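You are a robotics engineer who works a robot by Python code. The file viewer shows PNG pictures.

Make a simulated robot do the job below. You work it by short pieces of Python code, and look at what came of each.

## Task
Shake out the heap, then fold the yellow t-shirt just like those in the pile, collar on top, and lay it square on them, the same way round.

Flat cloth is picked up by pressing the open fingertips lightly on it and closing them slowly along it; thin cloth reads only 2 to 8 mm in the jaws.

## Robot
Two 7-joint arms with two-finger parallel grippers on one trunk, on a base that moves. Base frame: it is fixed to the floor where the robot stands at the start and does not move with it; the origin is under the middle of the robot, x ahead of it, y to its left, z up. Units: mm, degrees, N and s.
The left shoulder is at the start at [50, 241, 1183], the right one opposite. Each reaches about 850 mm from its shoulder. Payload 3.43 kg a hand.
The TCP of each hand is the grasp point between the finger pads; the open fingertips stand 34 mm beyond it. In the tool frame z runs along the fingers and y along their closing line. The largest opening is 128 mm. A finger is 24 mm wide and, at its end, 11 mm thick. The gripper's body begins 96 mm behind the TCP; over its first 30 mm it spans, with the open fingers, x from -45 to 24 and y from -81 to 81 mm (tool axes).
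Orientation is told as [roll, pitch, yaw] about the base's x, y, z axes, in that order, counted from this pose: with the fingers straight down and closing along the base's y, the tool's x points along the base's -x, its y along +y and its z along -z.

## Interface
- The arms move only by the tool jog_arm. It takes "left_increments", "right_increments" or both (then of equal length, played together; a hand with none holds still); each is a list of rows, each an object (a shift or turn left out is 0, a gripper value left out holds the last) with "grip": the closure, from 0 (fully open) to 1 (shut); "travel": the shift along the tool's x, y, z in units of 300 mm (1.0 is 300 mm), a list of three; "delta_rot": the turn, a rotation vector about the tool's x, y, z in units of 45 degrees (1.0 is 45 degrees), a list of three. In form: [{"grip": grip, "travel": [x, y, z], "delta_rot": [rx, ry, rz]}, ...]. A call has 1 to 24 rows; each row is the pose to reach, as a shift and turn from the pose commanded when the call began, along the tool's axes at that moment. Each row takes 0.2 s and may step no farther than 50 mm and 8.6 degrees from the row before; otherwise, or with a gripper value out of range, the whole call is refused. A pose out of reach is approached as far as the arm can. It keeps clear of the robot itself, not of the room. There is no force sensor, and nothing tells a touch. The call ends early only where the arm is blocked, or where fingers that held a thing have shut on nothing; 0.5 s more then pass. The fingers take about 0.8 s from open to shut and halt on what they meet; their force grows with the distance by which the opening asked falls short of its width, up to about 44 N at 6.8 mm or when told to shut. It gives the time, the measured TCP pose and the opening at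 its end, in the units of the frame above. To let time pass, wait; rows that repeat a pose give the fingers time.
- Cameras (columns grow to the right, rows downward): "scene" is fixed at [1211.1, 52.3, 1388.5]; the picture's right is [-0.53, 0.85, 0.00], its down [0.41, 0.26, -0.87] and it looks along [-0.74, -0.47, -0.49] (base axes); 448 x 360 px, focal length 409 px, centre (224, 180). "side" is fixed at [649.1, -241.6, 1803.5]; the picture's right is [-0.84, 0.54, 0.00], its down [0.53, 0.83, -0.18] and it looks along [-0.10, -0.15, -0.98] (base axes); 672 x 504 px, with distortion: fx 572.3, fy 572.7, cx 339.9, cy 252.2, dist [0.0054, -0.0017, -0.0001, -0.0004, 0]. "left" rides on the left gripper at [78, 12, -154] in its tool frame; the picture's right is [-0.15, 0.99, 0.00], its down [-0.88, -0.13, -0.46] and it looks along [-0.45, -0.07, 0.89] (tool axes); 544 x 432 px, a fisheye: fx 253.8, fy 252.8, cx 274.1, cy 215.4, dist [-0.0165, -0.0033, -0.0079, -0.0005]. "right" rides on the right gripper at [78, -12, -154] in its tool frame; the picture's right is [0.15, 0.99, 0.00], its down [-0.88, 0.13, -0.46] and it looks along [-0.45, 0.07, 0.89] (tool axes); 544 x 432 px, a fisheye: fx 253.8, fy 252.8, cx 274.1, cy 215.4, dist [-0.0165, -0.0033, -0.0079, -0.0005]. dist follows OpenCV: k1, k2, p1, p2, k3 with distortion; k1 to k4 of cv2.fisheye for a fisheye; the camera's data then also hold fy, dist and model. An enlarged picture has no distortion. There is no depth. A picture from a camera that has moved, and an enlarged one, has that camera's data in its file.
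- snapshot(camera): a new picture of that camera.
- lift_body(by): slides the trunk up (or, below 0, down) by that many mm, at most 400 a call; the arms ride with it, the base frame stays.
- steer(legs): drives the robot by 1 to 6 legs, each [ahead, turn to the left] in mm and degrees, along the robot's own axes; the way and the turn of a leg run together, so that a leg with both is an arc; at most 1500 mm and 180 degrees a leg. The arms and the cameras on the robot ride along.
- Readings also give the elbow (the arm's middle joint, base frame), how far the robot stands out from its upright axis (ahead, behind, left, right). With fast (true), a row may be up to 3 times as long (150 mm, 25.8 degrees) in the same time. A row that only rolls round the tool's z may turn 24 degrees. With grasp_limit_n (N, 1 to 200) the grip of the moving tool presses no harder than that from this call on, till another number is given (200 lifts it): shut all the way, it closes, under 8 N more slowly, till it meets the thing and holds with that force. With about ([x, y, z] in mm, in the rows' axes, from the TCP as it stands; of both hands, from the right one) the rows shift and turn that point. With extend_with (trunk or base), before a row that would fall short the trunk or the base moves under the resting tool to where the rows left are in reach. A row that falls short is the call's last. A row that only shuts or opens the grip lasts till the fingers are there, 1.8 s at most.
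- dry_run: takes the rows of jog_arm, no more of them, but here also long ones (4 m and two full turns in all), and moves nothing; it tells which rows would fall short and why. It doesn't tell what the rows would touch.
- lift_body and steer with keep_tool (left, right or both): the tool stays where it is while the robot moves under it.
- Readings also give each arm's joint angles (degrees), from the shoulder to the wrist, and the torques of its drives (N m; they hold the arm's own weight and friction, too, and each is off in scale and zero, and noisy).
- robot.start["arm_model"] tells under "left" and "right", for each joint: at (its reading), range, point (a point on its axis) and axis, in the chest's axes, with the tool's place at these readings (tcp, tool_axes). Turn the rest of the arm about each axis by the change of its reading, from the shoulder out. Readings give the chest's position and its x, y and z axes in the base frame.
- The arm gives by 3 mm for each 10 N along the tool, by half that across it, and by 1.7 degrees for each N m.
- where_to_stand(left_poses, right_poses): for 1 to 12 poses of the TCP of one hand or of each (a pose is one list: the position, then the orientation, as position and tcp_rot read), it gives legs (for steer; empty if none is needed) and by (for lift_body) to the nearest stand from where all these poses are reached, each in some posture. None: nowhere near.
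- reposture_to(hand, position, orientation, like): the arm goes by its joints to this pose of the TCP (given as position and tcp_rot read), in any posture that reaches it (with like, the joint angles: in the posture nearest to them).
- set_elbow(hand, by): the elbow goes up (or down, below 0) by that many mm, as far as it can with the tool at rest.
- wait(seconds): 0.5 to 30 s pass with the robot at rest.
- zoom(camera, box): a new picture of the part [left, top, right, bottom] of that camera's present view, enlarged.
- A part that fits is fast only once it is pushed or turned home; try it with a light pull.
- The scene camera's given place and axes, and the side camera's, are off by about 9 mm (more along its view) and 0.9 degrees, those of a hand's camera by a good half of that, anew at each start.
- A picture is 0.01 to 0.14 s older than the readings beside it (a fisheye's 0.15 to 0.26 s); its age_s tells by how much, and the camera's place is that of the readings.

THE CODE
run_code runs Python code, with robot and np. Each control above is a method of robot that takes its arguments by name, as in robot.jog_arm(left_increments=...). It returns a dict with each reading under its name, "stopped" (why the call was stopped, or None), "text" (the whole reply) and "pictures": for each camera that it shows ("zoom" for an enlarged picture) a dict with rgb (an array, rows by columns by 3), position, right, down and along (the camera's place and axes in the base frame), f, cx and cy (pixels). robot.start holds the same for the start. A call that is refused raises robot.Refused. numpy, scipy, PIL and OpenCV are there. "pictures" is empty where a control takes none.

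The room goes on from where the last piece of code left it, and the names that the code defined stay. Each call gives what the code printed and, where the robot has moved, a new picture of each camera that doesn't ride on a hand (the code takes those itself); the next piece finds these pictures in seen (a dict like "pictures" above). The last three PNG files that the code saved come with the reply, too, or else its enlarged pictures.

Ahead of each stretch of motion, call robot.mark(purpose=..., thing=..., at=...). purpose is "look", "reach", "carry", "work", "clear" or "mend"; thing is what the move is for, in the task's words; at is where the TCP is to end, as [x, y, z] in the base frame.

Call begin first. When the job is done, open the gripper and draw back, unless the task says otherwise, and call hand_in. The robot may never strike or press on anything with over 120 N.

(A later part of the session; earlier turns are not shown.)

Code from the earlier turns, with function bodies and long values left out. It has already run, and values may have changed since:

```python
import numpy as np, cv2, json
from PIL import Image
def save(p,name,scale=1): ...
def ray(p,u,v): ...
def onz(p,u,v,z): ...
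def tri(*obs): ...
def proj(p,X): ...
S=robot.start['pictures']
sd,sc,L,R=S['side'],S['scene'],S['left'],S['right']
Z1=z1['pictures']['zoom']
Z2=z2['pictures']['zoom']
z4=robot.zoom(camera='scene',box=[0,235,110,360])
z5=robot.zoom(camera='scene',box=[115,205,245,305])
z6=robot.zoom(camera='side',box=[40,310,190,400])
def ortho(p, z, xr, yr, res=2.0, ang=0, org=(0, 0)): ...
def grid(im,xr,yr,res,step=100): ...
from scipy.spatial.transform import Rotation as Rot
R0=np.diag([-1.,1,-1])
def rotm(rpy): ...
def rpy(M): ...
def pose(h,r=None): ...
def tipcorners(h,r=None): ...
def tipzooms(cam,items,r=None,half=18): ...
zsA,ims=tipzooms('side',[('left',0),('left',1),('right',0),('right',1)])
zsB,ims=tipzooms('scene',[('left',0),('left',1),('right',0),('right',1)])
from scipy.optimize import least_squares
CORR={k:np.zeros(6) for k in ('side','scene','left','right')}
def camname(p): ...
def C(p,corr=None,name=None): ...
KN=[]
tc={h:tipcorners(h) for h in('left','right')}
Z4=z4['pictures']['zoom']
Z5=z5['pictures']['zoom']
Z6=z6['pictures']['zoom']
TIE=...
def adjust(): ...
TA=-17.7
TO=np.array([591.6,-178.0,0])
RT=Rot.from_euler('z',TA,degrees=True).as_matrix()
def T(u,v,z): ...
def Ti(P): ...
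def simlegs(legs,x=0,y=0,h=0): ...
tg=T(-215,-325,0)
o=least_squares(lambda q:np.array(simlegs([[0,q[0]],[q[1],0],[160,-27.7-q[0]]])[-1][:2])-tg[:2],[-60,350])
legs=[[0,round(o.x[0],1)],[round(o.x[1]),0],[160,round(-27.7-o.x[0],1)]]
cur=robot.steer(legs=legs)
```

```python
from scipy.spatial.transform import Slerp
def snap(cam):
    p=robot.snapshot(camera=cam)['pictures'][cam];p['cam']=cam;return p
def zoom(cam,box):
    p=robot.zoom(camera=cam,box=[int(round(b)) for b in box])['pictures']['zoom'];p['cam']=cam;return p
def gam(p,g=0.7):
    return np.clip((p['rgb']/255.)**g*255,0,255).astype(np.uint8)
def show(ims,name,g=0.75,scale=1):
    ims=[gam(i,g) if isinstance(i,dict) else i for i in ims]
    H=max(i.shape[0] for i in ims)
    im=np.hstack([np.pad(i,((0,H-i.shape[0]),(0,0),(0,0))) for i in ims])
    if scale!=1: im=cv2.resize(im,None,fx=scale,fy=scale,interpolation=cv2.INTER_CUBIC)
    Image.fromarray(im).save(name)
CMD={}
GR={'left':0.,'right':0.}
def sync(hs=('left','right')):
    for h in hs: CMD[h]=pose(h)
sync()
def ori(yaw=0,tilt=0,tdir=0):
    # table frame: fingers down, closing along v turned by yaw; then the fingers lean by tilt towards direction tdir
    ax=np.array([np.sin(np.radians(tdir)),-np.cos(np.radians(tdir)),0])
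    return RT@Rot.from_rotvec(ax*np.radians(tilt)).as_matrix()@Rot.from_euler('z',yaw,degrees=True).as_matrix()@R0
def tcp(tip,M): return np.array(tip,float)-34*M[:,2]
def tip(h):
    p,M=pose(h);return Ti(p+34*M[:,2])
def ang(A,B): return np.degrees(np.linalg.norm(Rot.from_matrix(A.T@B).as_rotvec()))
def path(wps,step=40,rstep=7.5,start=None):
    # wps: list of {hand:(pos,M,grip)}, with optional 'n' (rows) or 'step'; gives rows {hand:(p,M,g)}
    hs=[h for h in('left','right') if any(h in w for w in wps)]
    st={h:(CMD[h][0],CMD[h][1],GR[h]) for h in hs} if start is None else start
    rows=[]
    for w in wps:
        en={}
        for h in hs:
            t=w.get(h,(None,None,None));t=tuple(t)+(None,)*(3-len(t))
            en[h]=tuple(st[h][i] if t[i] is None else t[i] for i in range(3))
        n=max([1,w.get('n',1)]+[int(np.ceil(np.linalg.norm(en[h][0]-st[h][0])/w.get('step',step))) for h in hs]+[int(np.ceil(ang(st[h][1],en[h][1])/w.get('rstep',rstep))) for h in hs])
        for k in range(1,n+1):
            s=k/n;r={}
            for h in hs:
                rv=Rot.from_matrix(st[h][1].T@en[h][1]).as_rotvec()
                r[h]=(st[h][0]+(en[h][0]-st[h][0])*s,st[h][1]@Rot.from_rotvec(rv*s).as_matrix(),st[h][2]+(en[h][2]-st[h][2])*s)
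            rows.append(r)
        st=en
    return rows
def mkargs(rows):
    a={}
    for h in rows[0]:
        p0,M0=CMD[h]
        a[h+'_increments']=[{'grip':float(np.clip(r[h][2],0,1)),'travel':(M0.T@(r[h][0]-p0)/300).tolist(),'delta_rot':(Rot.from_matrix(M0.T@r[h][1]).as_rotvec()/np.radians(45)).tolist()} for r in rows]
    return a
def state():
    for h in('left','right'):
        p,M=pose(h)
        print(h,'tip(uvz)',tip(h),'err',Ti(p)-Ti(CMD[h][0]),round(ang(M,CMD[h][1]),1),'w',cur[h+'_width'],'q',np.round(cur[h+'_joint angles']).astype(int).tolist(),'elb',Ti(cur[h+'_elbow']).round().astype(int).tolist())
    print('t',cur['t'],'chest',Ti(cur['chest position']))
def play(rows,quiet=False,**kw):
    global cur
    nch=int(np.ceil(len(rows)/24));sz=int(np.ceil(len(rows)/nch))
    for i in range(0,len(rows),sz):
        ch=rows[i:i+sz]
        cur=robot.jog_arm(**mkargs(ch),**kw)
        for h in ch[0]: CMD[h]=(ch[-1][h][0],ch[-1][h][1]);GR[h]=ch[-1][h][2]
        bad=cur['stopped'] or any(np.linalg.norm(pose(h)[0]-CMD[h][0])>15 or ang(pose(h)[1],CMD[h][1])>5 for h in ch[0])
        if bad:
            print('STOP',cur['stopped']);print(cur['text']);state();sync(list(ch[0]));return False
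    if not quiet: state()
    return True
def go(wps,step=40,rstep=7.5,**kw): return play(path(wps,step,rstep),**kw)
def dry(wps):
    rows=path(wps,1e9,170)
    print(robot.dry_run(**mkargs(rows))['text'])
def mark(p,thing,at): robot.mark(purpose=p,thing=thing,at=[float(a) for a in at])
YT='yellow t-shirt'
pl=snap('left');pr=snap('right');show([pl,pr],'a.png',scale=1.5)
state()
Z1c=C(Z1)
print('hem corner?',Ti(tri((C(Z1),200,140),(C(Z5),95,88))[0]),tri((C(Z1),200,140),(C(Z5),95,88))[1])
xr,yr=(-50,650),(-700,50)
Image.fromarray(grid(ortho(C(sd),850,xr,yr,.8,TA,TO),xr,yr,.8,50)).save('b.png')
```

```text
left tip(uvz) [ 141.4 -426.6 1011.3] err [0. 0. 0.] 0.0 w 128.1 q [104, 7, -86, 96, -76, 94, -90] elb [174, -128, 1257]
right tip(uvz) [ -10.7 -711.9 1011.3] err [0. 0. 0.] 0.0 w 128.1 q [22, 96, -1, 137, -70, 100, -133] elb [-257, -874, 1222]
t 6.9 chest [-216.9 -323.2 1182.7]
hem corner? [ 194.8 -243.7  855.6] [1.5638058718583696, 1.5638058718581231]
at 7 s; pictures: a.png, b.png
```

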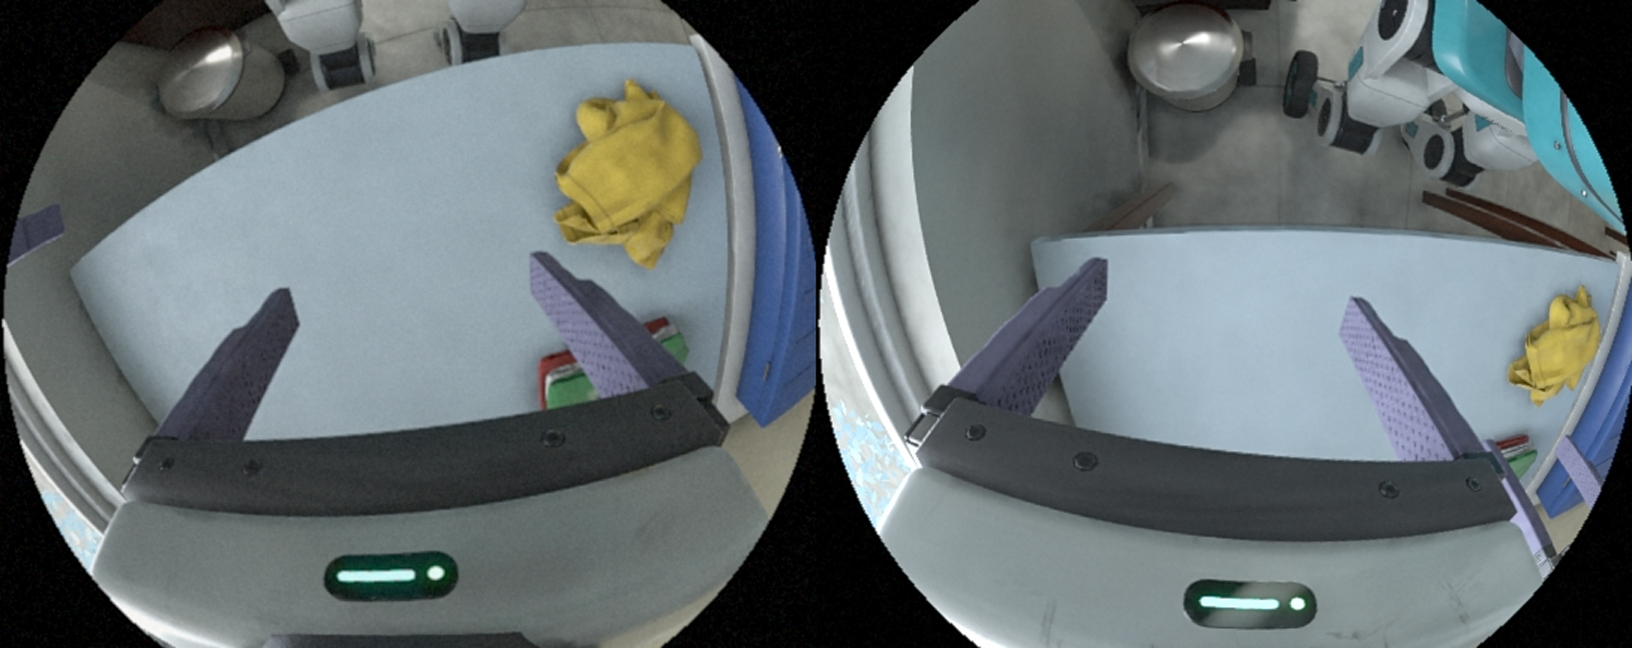

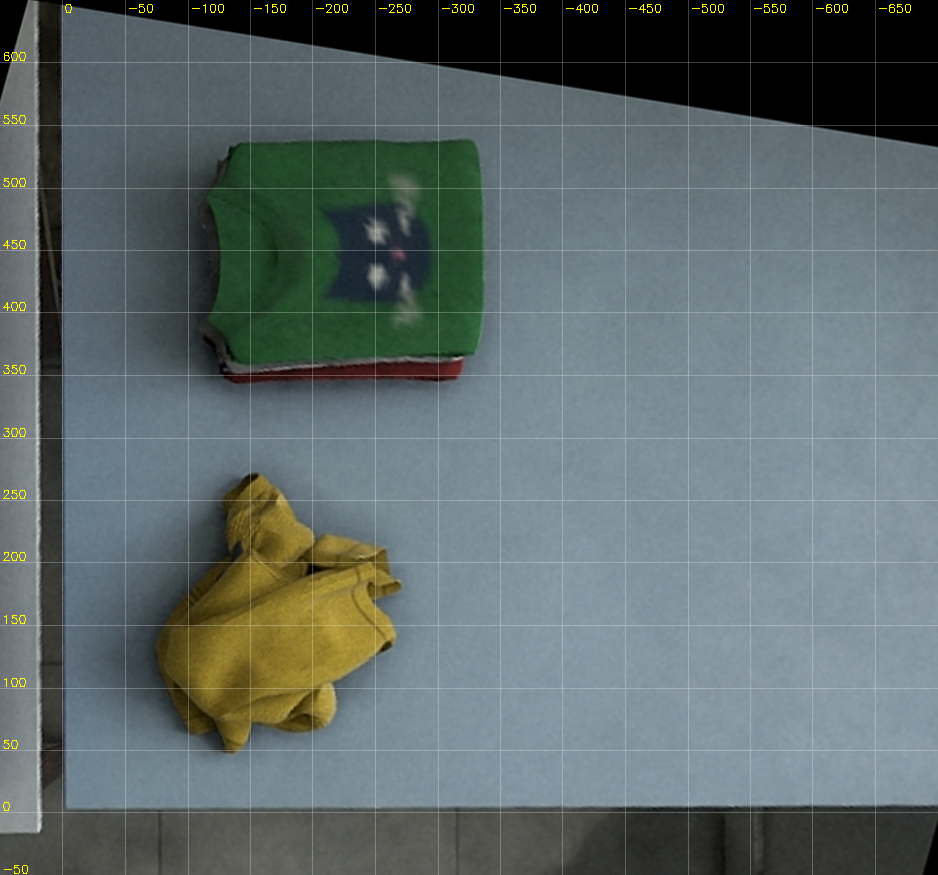

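```python
za=zoom('left',[350,40,490,190]);zb=zoom('left',[355,100,435,170]);zc=zoom('right',[440,180,530,280])
show([za],'a.png',1,1.8);show([zb],'b.png',1,1.8);show([zc],'c.png',1,1.8)
```

```text
at 7 s; pictures: a.png, b.png, c.png
```

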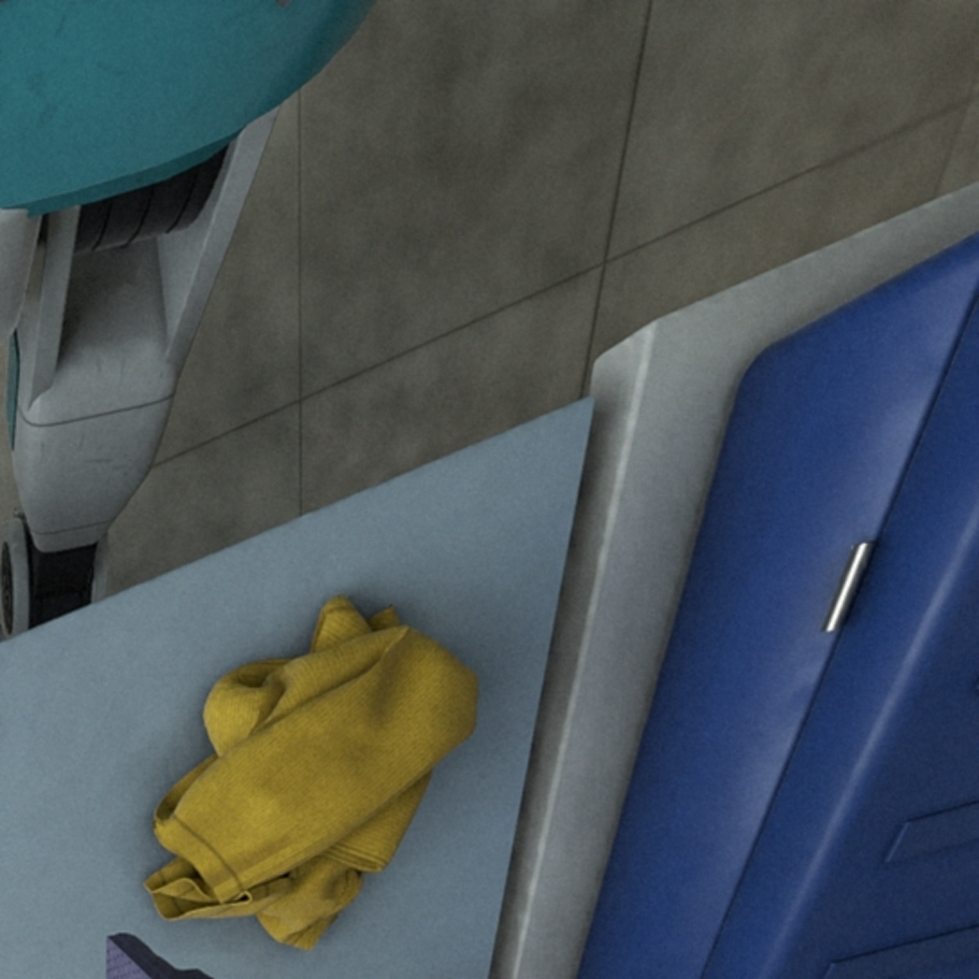

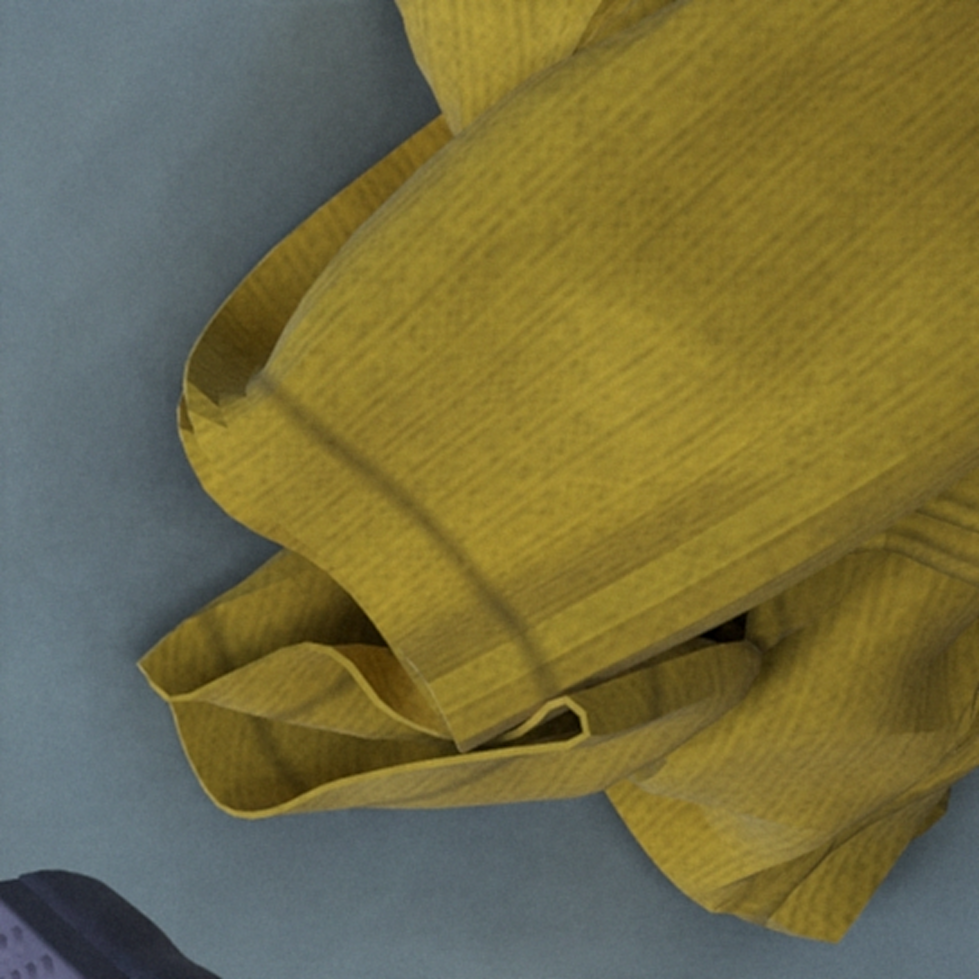

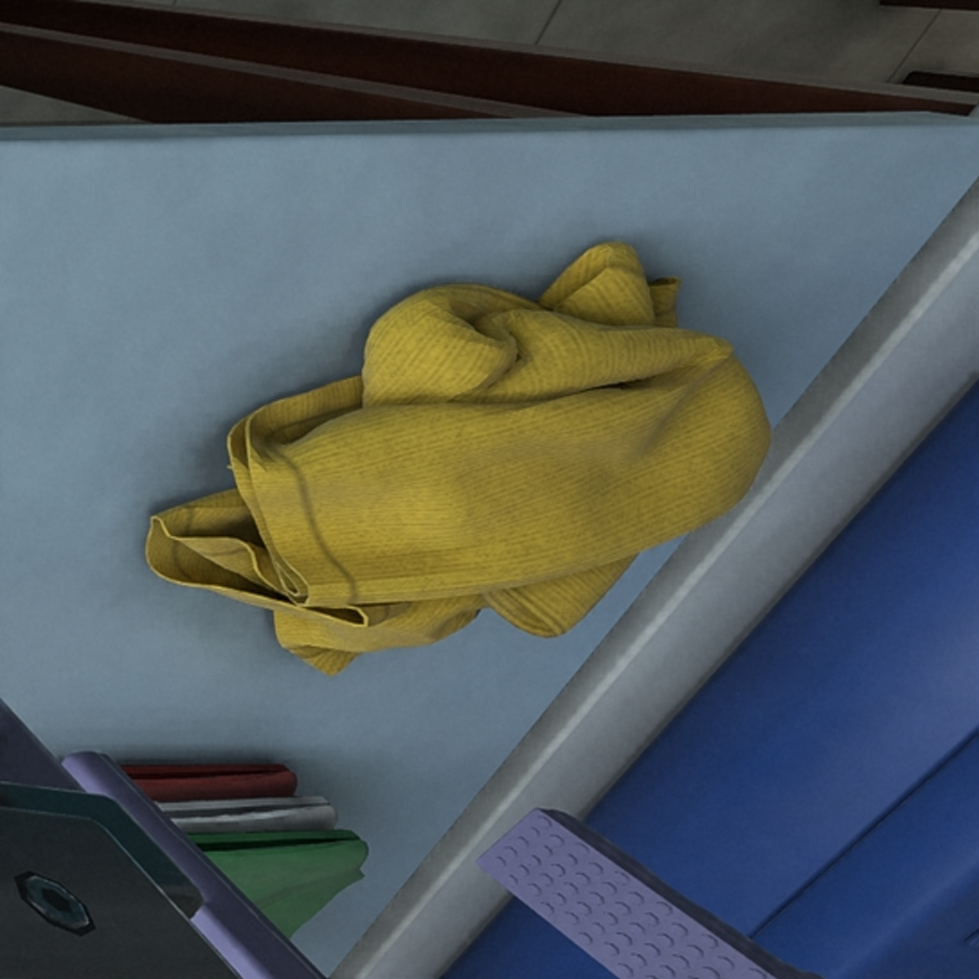

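```python
k=1.8
def P3(*obs):
    X,e=tri(*[(C(p),u,v) for p,u,v in obs]);return Ti(X),np.round(e,1)
pts={'c1':[(zb,460/k,750/k),(zc,305/k,603/k),(Z1,195,143)],
'c1 stitch':[(zb,550/k,692/k),(zc,352/k,595/k),(Z1,206,162)],
'fold':[(zb,180/k,420/k),(zc,231/k,466/k),(Z1,305,75)],
'tipA':[(zb,139/k,663/k),(zc,154/k,517/k),(Z1,222,86)],
'tipB':[(zb,240/k,815/k),(zc,152/k,568/k),(Z1,166,128)],
'c2':[(zb,577/k,705/k),(zc,362/k,611/k),(Z1,193,165)]}
for n,o in pts.items(): print(n,*P3(*o))
print('table corner',*P3((za,594/k,396/k),(sd,389.5,372)))
ze=zoom('right',[450,235,495,280]);show([ze],'a.png',1,1.8)
zf=zoom('scene',[122,215,182,265]);show([zf],'b.png',.8,2)
show([Z1['rgb'][50:280,130:400].copy()],'c.png',1,4)
```

```text
c1 [ 199.9 -244.5  860.6] [2.6 4.4 2.3]
c1 stitch [ 193.9 -231.9  864.8] [3.2 2.6 1. ]
fold [ 142.1 -271.8  828.9] [4.9 8.3 3.9]
tipA [ 184.1 -279.6  814. ] [4.2 5.  1.3]
tipB [ 218.2 -265.4  812.4] [3.1 4.1 1. ]
c2 [ 198.  -230.6  869.9] [5.5 3.2 2.5]
table corner [ -1.3  -0.4 801.3] [1.6 1.6]
at 7 s; pictures: a.png, b.png, c.png
```

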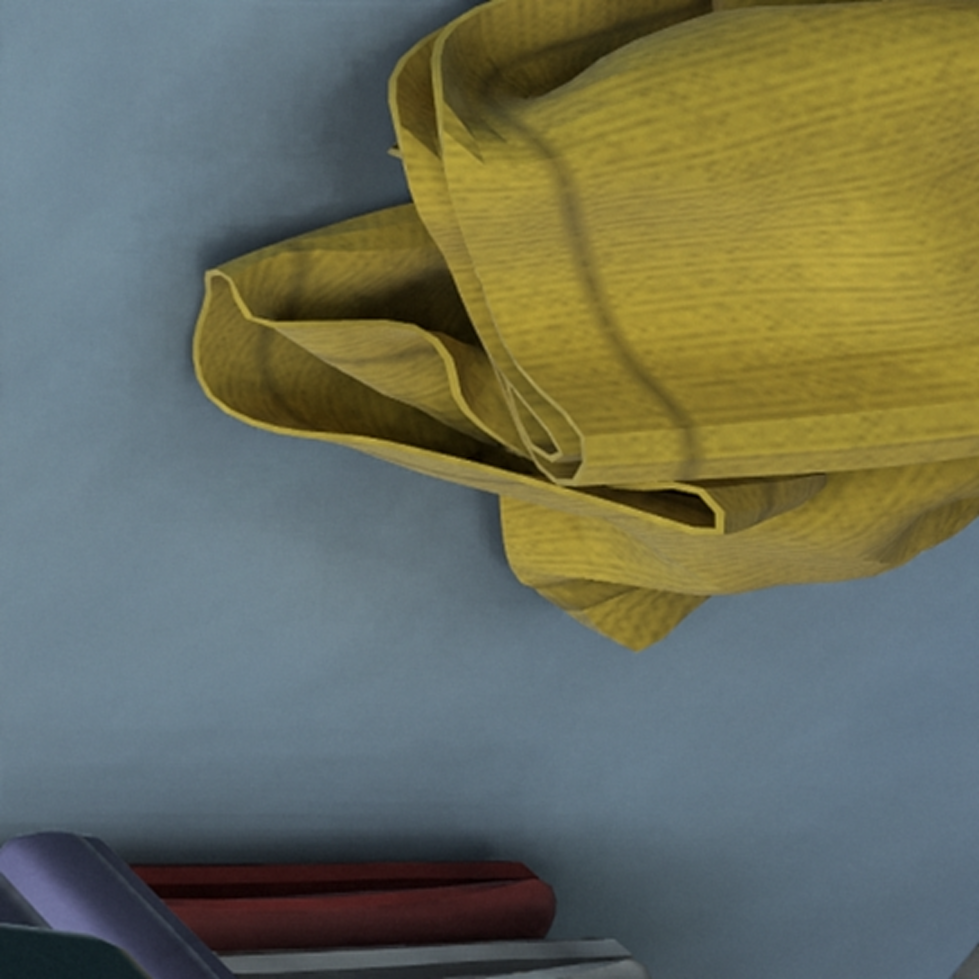

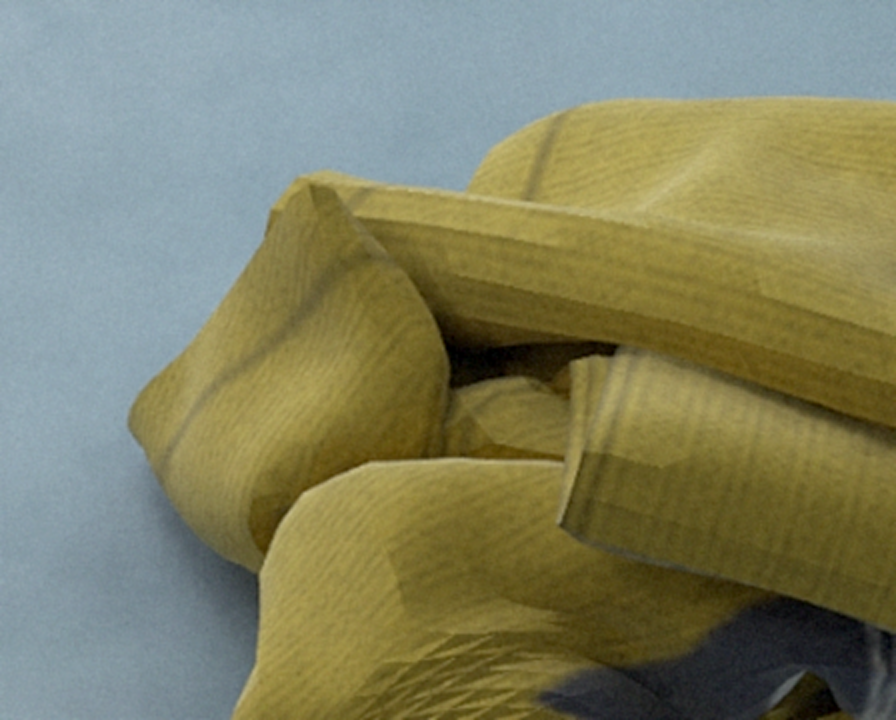

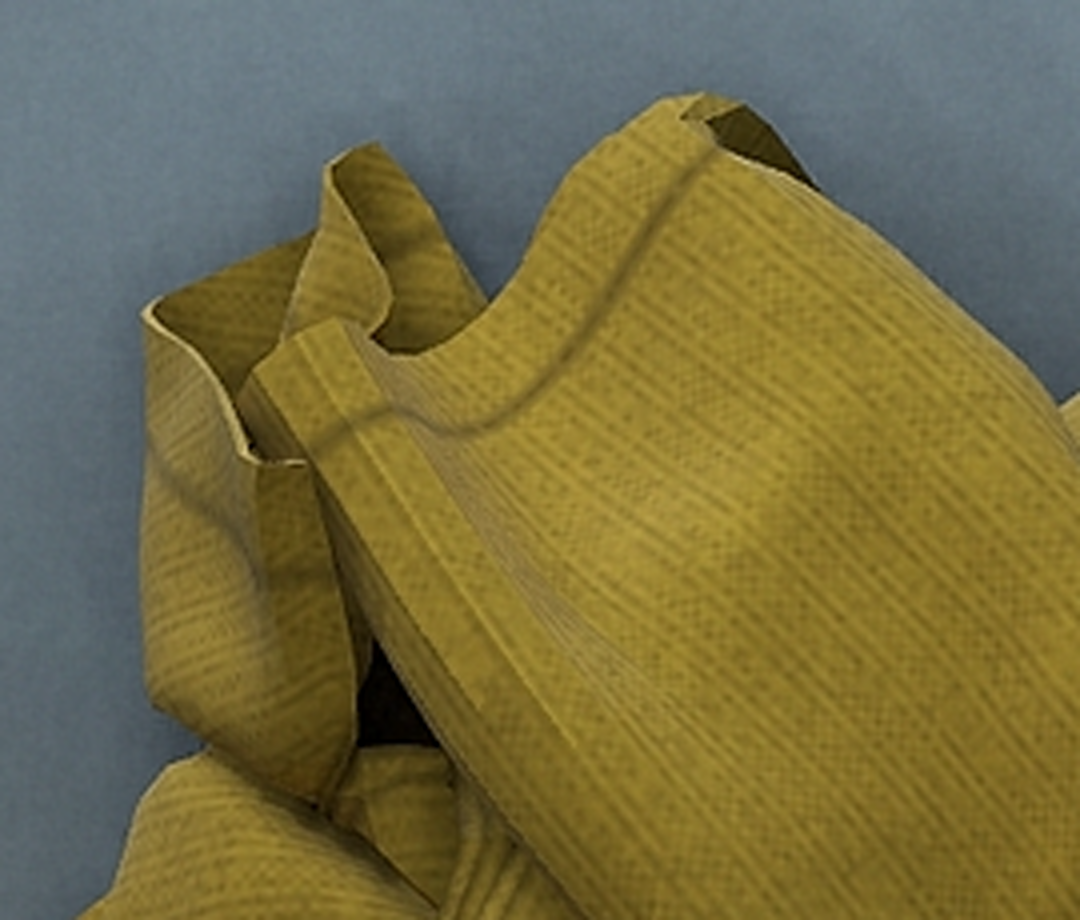

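```python
zg=zoom('scene',[122,245,182,295]);show([zg],'a.png',.7,2.2)
zh=zoom('side',[200,280,290,350]);show([zh],'b.png',.7,1.6)
zi=zoom('side',[270,260,360,360]);zj=zoom('scene',[165,225,235,285]);show([zi,zj],'c.png',.7,1.5)
```

```text
at 7 s; pictures: a.png, b.png, c.png
```

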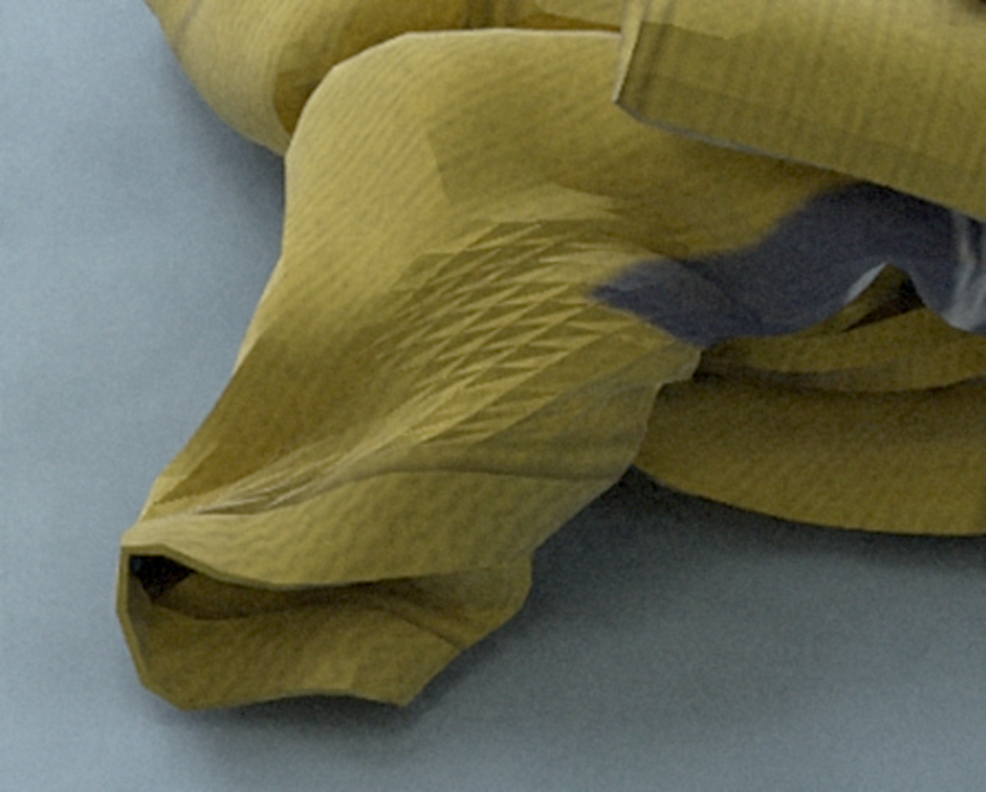

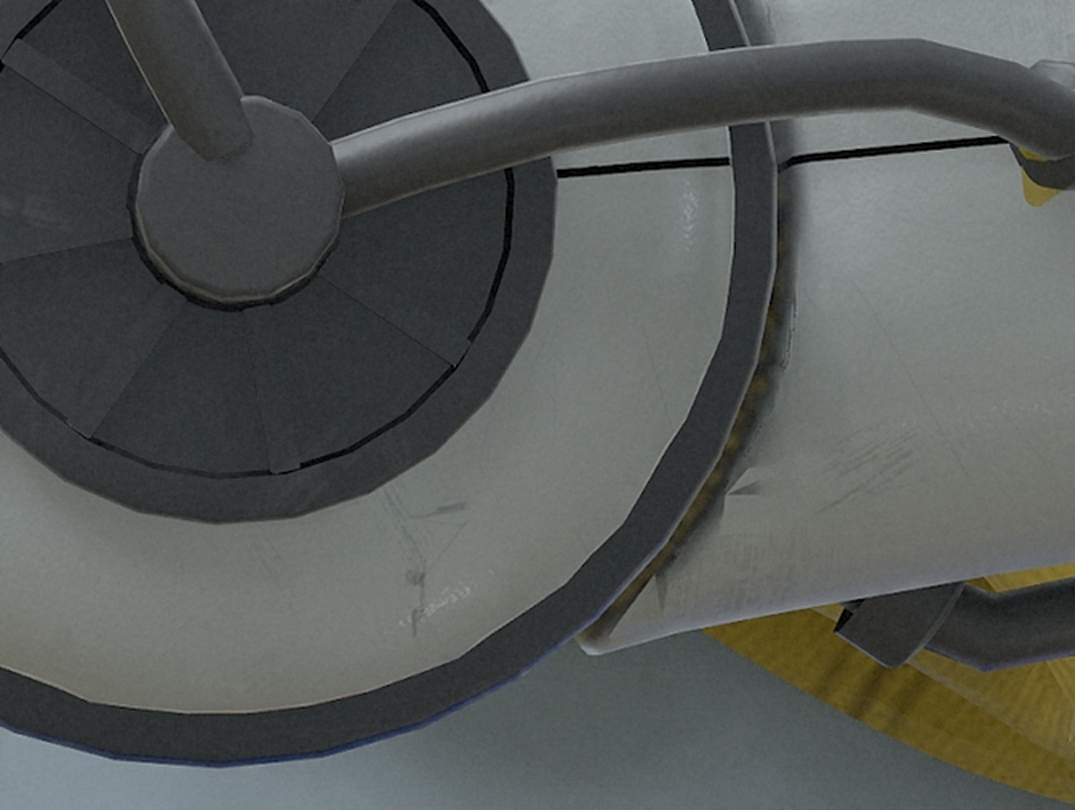

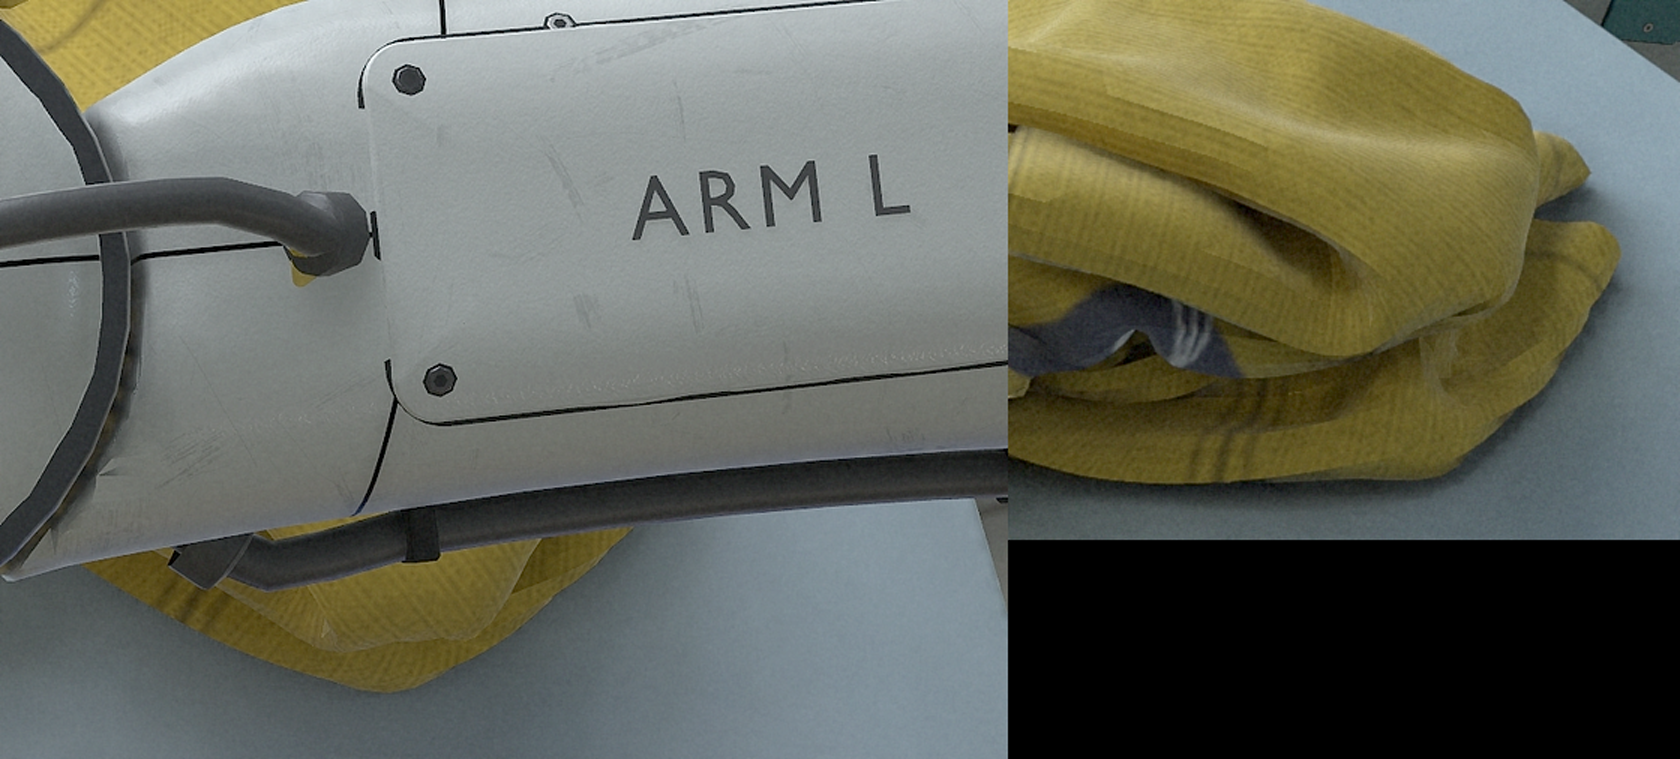

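```python
ZT=799.
k=2.2
print('neck pt',*P3((Z1,99,354),(zg,122/k,547/k)))
print('bend',*P3((Z1,178,239),(zg,335/k,70/k)))
print('back neck',*P3((Z1,152,398),(zg,407/k,705/k),(zb,838/1.8,940/1.8)))
print('ear',*P3((Z1,210,353),(zg,592/k,295/k)))
def inspect_ortho(p,z,xr,yr,res,name,g=.75,step=50):
    q=dict(C(p));q['rgb']=gam(p,g)
    im=grid(ortho(q,z,xr,yr,res,TA,TO),xr,yr,res,step)
    if name: Image.fromarray(im).save(name)
    return im
inspect_ortho(Z1,825,(30,300),(-310,-50),.3,'a.png',step=20)
ML=ori(90,45,-80);MR=ori(-137,15,45)
dry([{'left':(tcp(T(150,-250,1040),ori(30,15,-80)),ori(30,15,-80)),'right':(tcp(T(80,-620,1010),ori(-40,5,45)),ori(-40,5,45))},
     {'left':(tcp(T(130,20,1080),ML),ML),'right':(tcp(T(235,-180,930),MR),MR)},
     {'right':(tcp(T(235,-180,803),MR),MR)},
     {'right':(tcp(T(235,-250,1150),ori(-110,30,30)),ori(-110,30,30))},
     {'right':(tcp(T(250,-450,1330),ori(-90,60,0)),ori(-90,60,0))}])
```

```text
neck pt [ 276.8 -159.1  819.2] [0.5 0.5]
bend [ 220.9 -202.   837.5] [0.3 0.3]
back neck [ 266.  -137.2  801. ] [ 8.8 11.9 20.6]
ear [ 218.9 -142.2  838.5] [0. 0.]
right hand would fall short: row 2, 3, 4, 5 (row 2: joint 1, 2 at its end (1 is at the shoulder); short by 287.0 mm and 60.0 degrees; the last pose is in reach with the trunk moved by -50.0 mm; with extend_with the robot looks for a place from which the rows are in reach)
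at 7 s; pictures: scene, side, a.png
```

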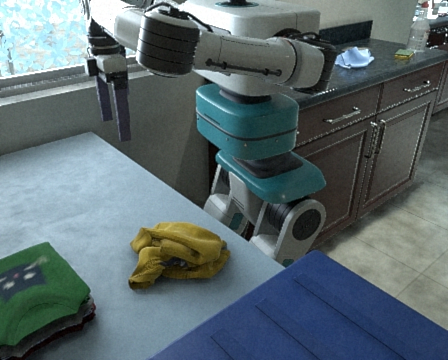

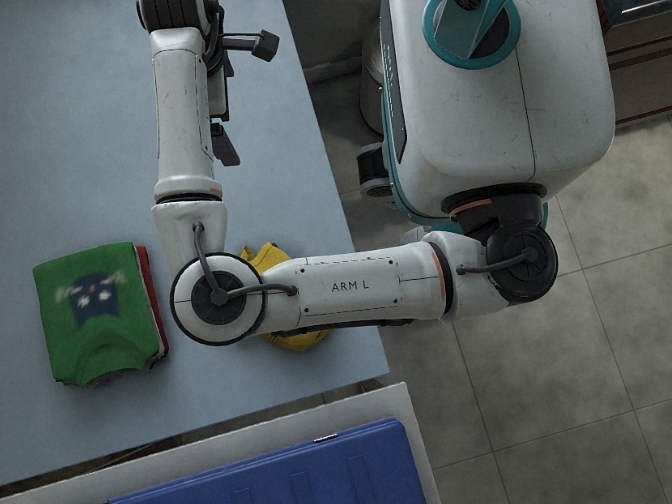

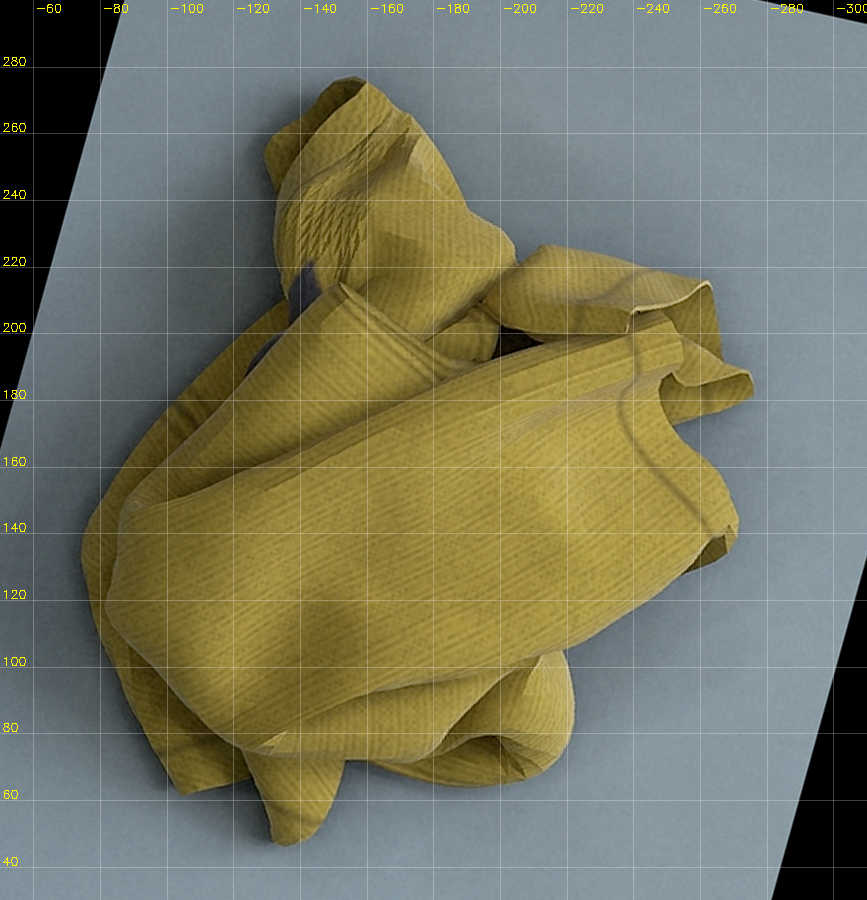

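```python
AM=robot.start['arm_model']
def fk(h,q,chest=None):
    m=AM[h];Rm=np.eye(3);t=np.zeros(3);pts=[]
    for i in range(7):
        a=np.array(m['axis'][i]);a=a/np.linalg.norm(a);p=np.array(m['point'][i])
        pts.append(Rm@p+t)
        Ri=Rot.from_rotvec(a*np.radians(q[i]-m['at'][i])).as_matrix()
        t=Rm@(p-Ri@p)+t;Rm=Rm@Ri
    cp,cR=chest or (np.array(cur['chest position']),np.array(cur['chest axes']).T)
    U,_,Vt=np.linalg.svd(np.array(m['tool_axes']).T)
    return cp+cR@(Rm@np.array(m['tcp'])+t),cR@Rm@U@Vt,[cp+cR@p for p in pts]
def chest_at(u,v,hd,z=1183): return (T(u,v,z),RT@Rot.from_euler('z',hd,degrees=True).as_matrix())
def ik(h,p,M,q0,chest=None,w=0.02,ez=None):
    rg=np.array(AM[h]['range']);mid=rg.mean(1);hw=(rg[:,1]-rg[:,0])/2
    def f(q):
        P,MM,pts=fk(h,q,chest)
        r=[P-p,np.degrees(Rot.from_matrix(M.T@MM).as_rotvec())*4,w*(q-q0),1.0*((q-mid)/hw)**5]
        if ez is not None: r.append([0.05*(pts[3][2]-ez)])
        return np.concatenate(r)
    o=least_squares(f,np.clip(q0,rg[:,0]+2.1,rg[:,1]-2.1),bounds=(rg[:,0]+2,rg[:,1]-2))
    return o.x,np.linalg.norm(o.fun[:6]),Ti(fk(h,o.x,chest)[2][3])
for h in('left','right'): print(fk(h,cur[h+'_joint angles'])[0]-pose(h)[0])
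q=np.array([100,10,86,60,0,90,0.])
for h,s in (('right',1),):
  for q0 in ([100,10,86,60,76,90,0],[100,10,-86,60,-76,90,0],[60,20,-40,60,-40,90,0],[60,20,40,60,40,90,0]):
    print(q0, *ik(h,tcp(T(235,-180,930),MR),MR,np.array(q0,float)))
```

```text
[-0.1  0.1  0.1]
[ 0.2  0.3 -0. ]
[100, 10, 86, 60, 76, 90, 0] [ 86.4 -21.  145.    4.   73.7  92.2 -40.7] 225.50711489983084 [  95.8 -520.6 1148.1]
[100, 10, -86, 60, -76, 90, 0] [ 94.2 -16.  -93.1  70.6 -92.8  74.6  34.8] 0.010368058754508075 [  96.4 -516.3 1203. ]
[60, 20, -40, 60, -40, 90, 0] [  87.8  -16.1  -85.9   70.6 -101.5   80.9   34. ] 0.014946447337547998 [  96.9 -516.2 1172.7]
[60, 20, 40, 60, 40, 90, 0] [ 17.1 -21.  -58.  105.7 162.   98.9   2.9] 130.8909037057458 [ -95.4 -460.5  915. ]
at 7 s; pictures: none, as the robot has not moved
```

```python
pL=tcp(T(170,10,1060),ML)
print(ik('left',pL,ML,np.array(cur['left_joint angles'])))
mark('reach',YT,pL)
ok=go([{'left':(pL,ML,0.3)}])
pl=snap('left')
if ok:
    MR=ori(-140,10,45);pR=tcp(T(235,-195,965),MR)
    q,e,el=ik('right',pR,MR,np.array([95,-15,-95,70,-90,80,35.]));print(q,e,el)
    mark('reach',YT,pR)
    cur=robot.reposture_to(hand='right',position=pR.tolist(),orientation=rpy(MR).tolist(),like=q.tolist())
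    print(cur['stopped']);sync(['right']);state()
    pr=snap('right')
    show([pl,pr],'a.png',.8,1.5)
```

```text
(array([104.8, 108.4, -87.7, 106. , -47.6,  90.3, -75.9]), np.float64(0.0114013325699308), array([-150.2,  214.8, 1163.3]))
left tip(uvz) [ 169.8   10.2 1060.4] err [-0.1  0.1  0.5] 0.2 w 89.1 q [93, 109, -79, 106, -45, 88, -78] elb [-155, 215, 1182]
right tip(uvz) [ -10.6 -712.  1011.4] err [ 0.2 -0.2  0.1] 0.1 w 128.1 q [22, 96, -1, 136, -70, 100, -133] elb [-256, -874, 1221]
t 10.6 chest [-216.8 -323.4 1181.9]
[ 98.6 -17.5 -90.6  64.9 -85.9  81.7  32.8] 0.012206606725862353 [  92.6 -508.3 1224.9]
None
left tip(uvz) [ 169.6   10.1 1060. ] err [-0.3  0.   0.1] 0.3 w 89.1 q [93, 109, -79, 106, -45, 88, -78] elb [-155, 215, 1181]
right tip(uvz) [ 234.9 -195.3  965.3] err [0. 0. 0.] 0.0 w 128.1 q [99, -18, -91, 64, -85, 82, 32] elb [92, -507, 1226]
t 14.8 chest [-216.7 -323.4 1182. ]
at 15 s; pictures: scene, side, a.png
```

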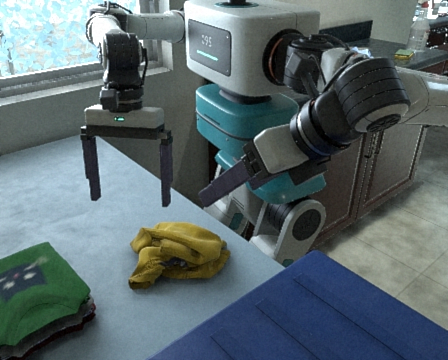

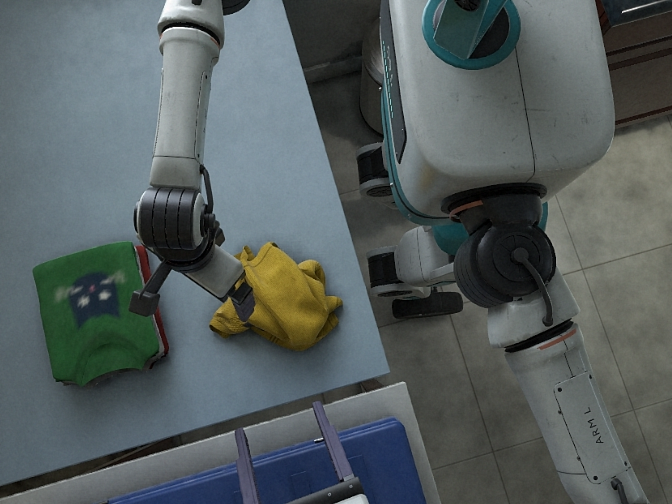

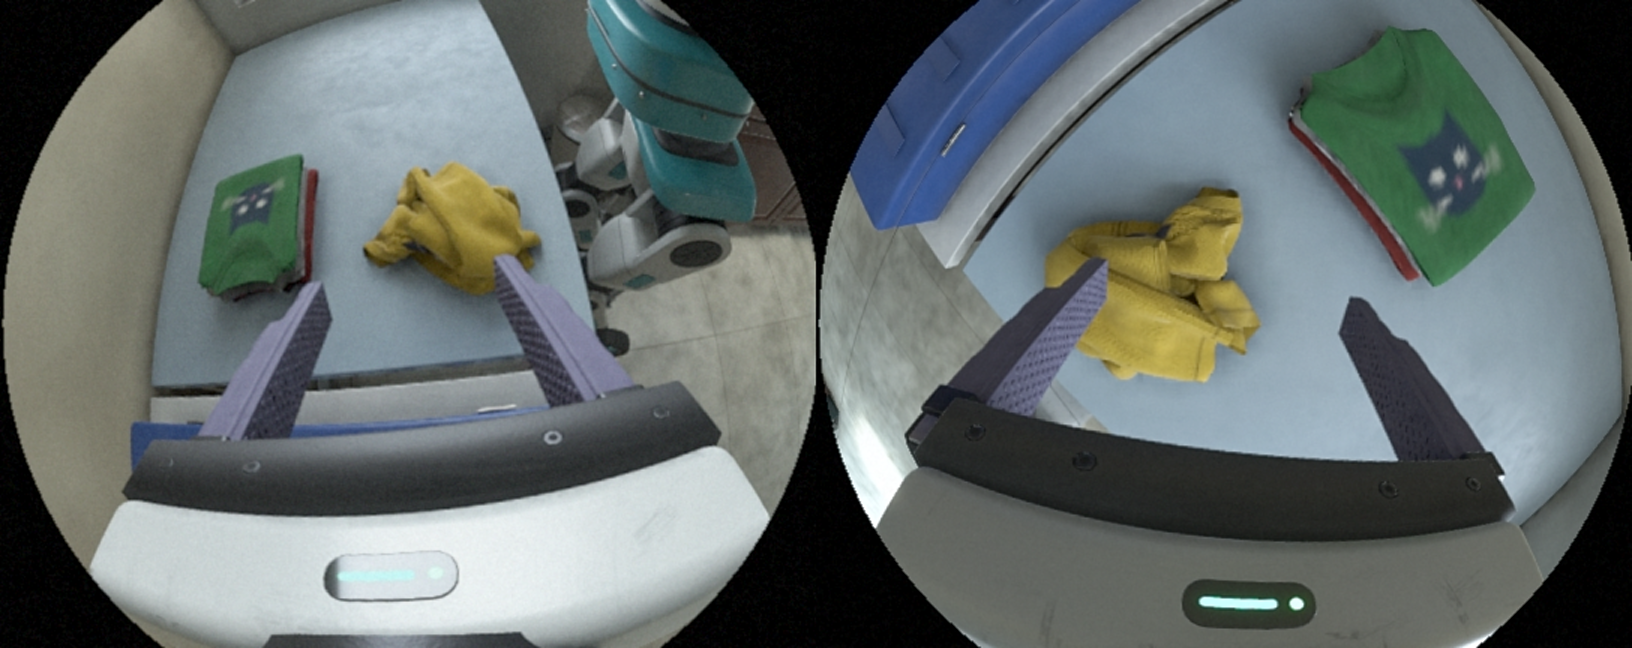

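```python
zk=zoom('right',[205,110,305,245]);show([zk],'a.png',.8,1.8)
zl=zoom('right',[305,10,490,200]);show([zl],'b.png',.7,1.8)
zm=zoom('left',[128,140,218,210]);show([zm],'c.png',.6,1.8)
print('back corner',Ti(onz(C(pl),240/1.5,52/1.5,ZT)),Ti(onz(C(pl),155/1.5,388/1.5,ZT)),Ti(onz(C(pl),592/1.5,357/1.5,ZT)))
```

```text
back corner [ 707.3 -979.9  799. ] [694.5   7.8 799. ] [ 10.   14.5 799. ]
at 15 s; pictures: a.png, b.png, c.png
```

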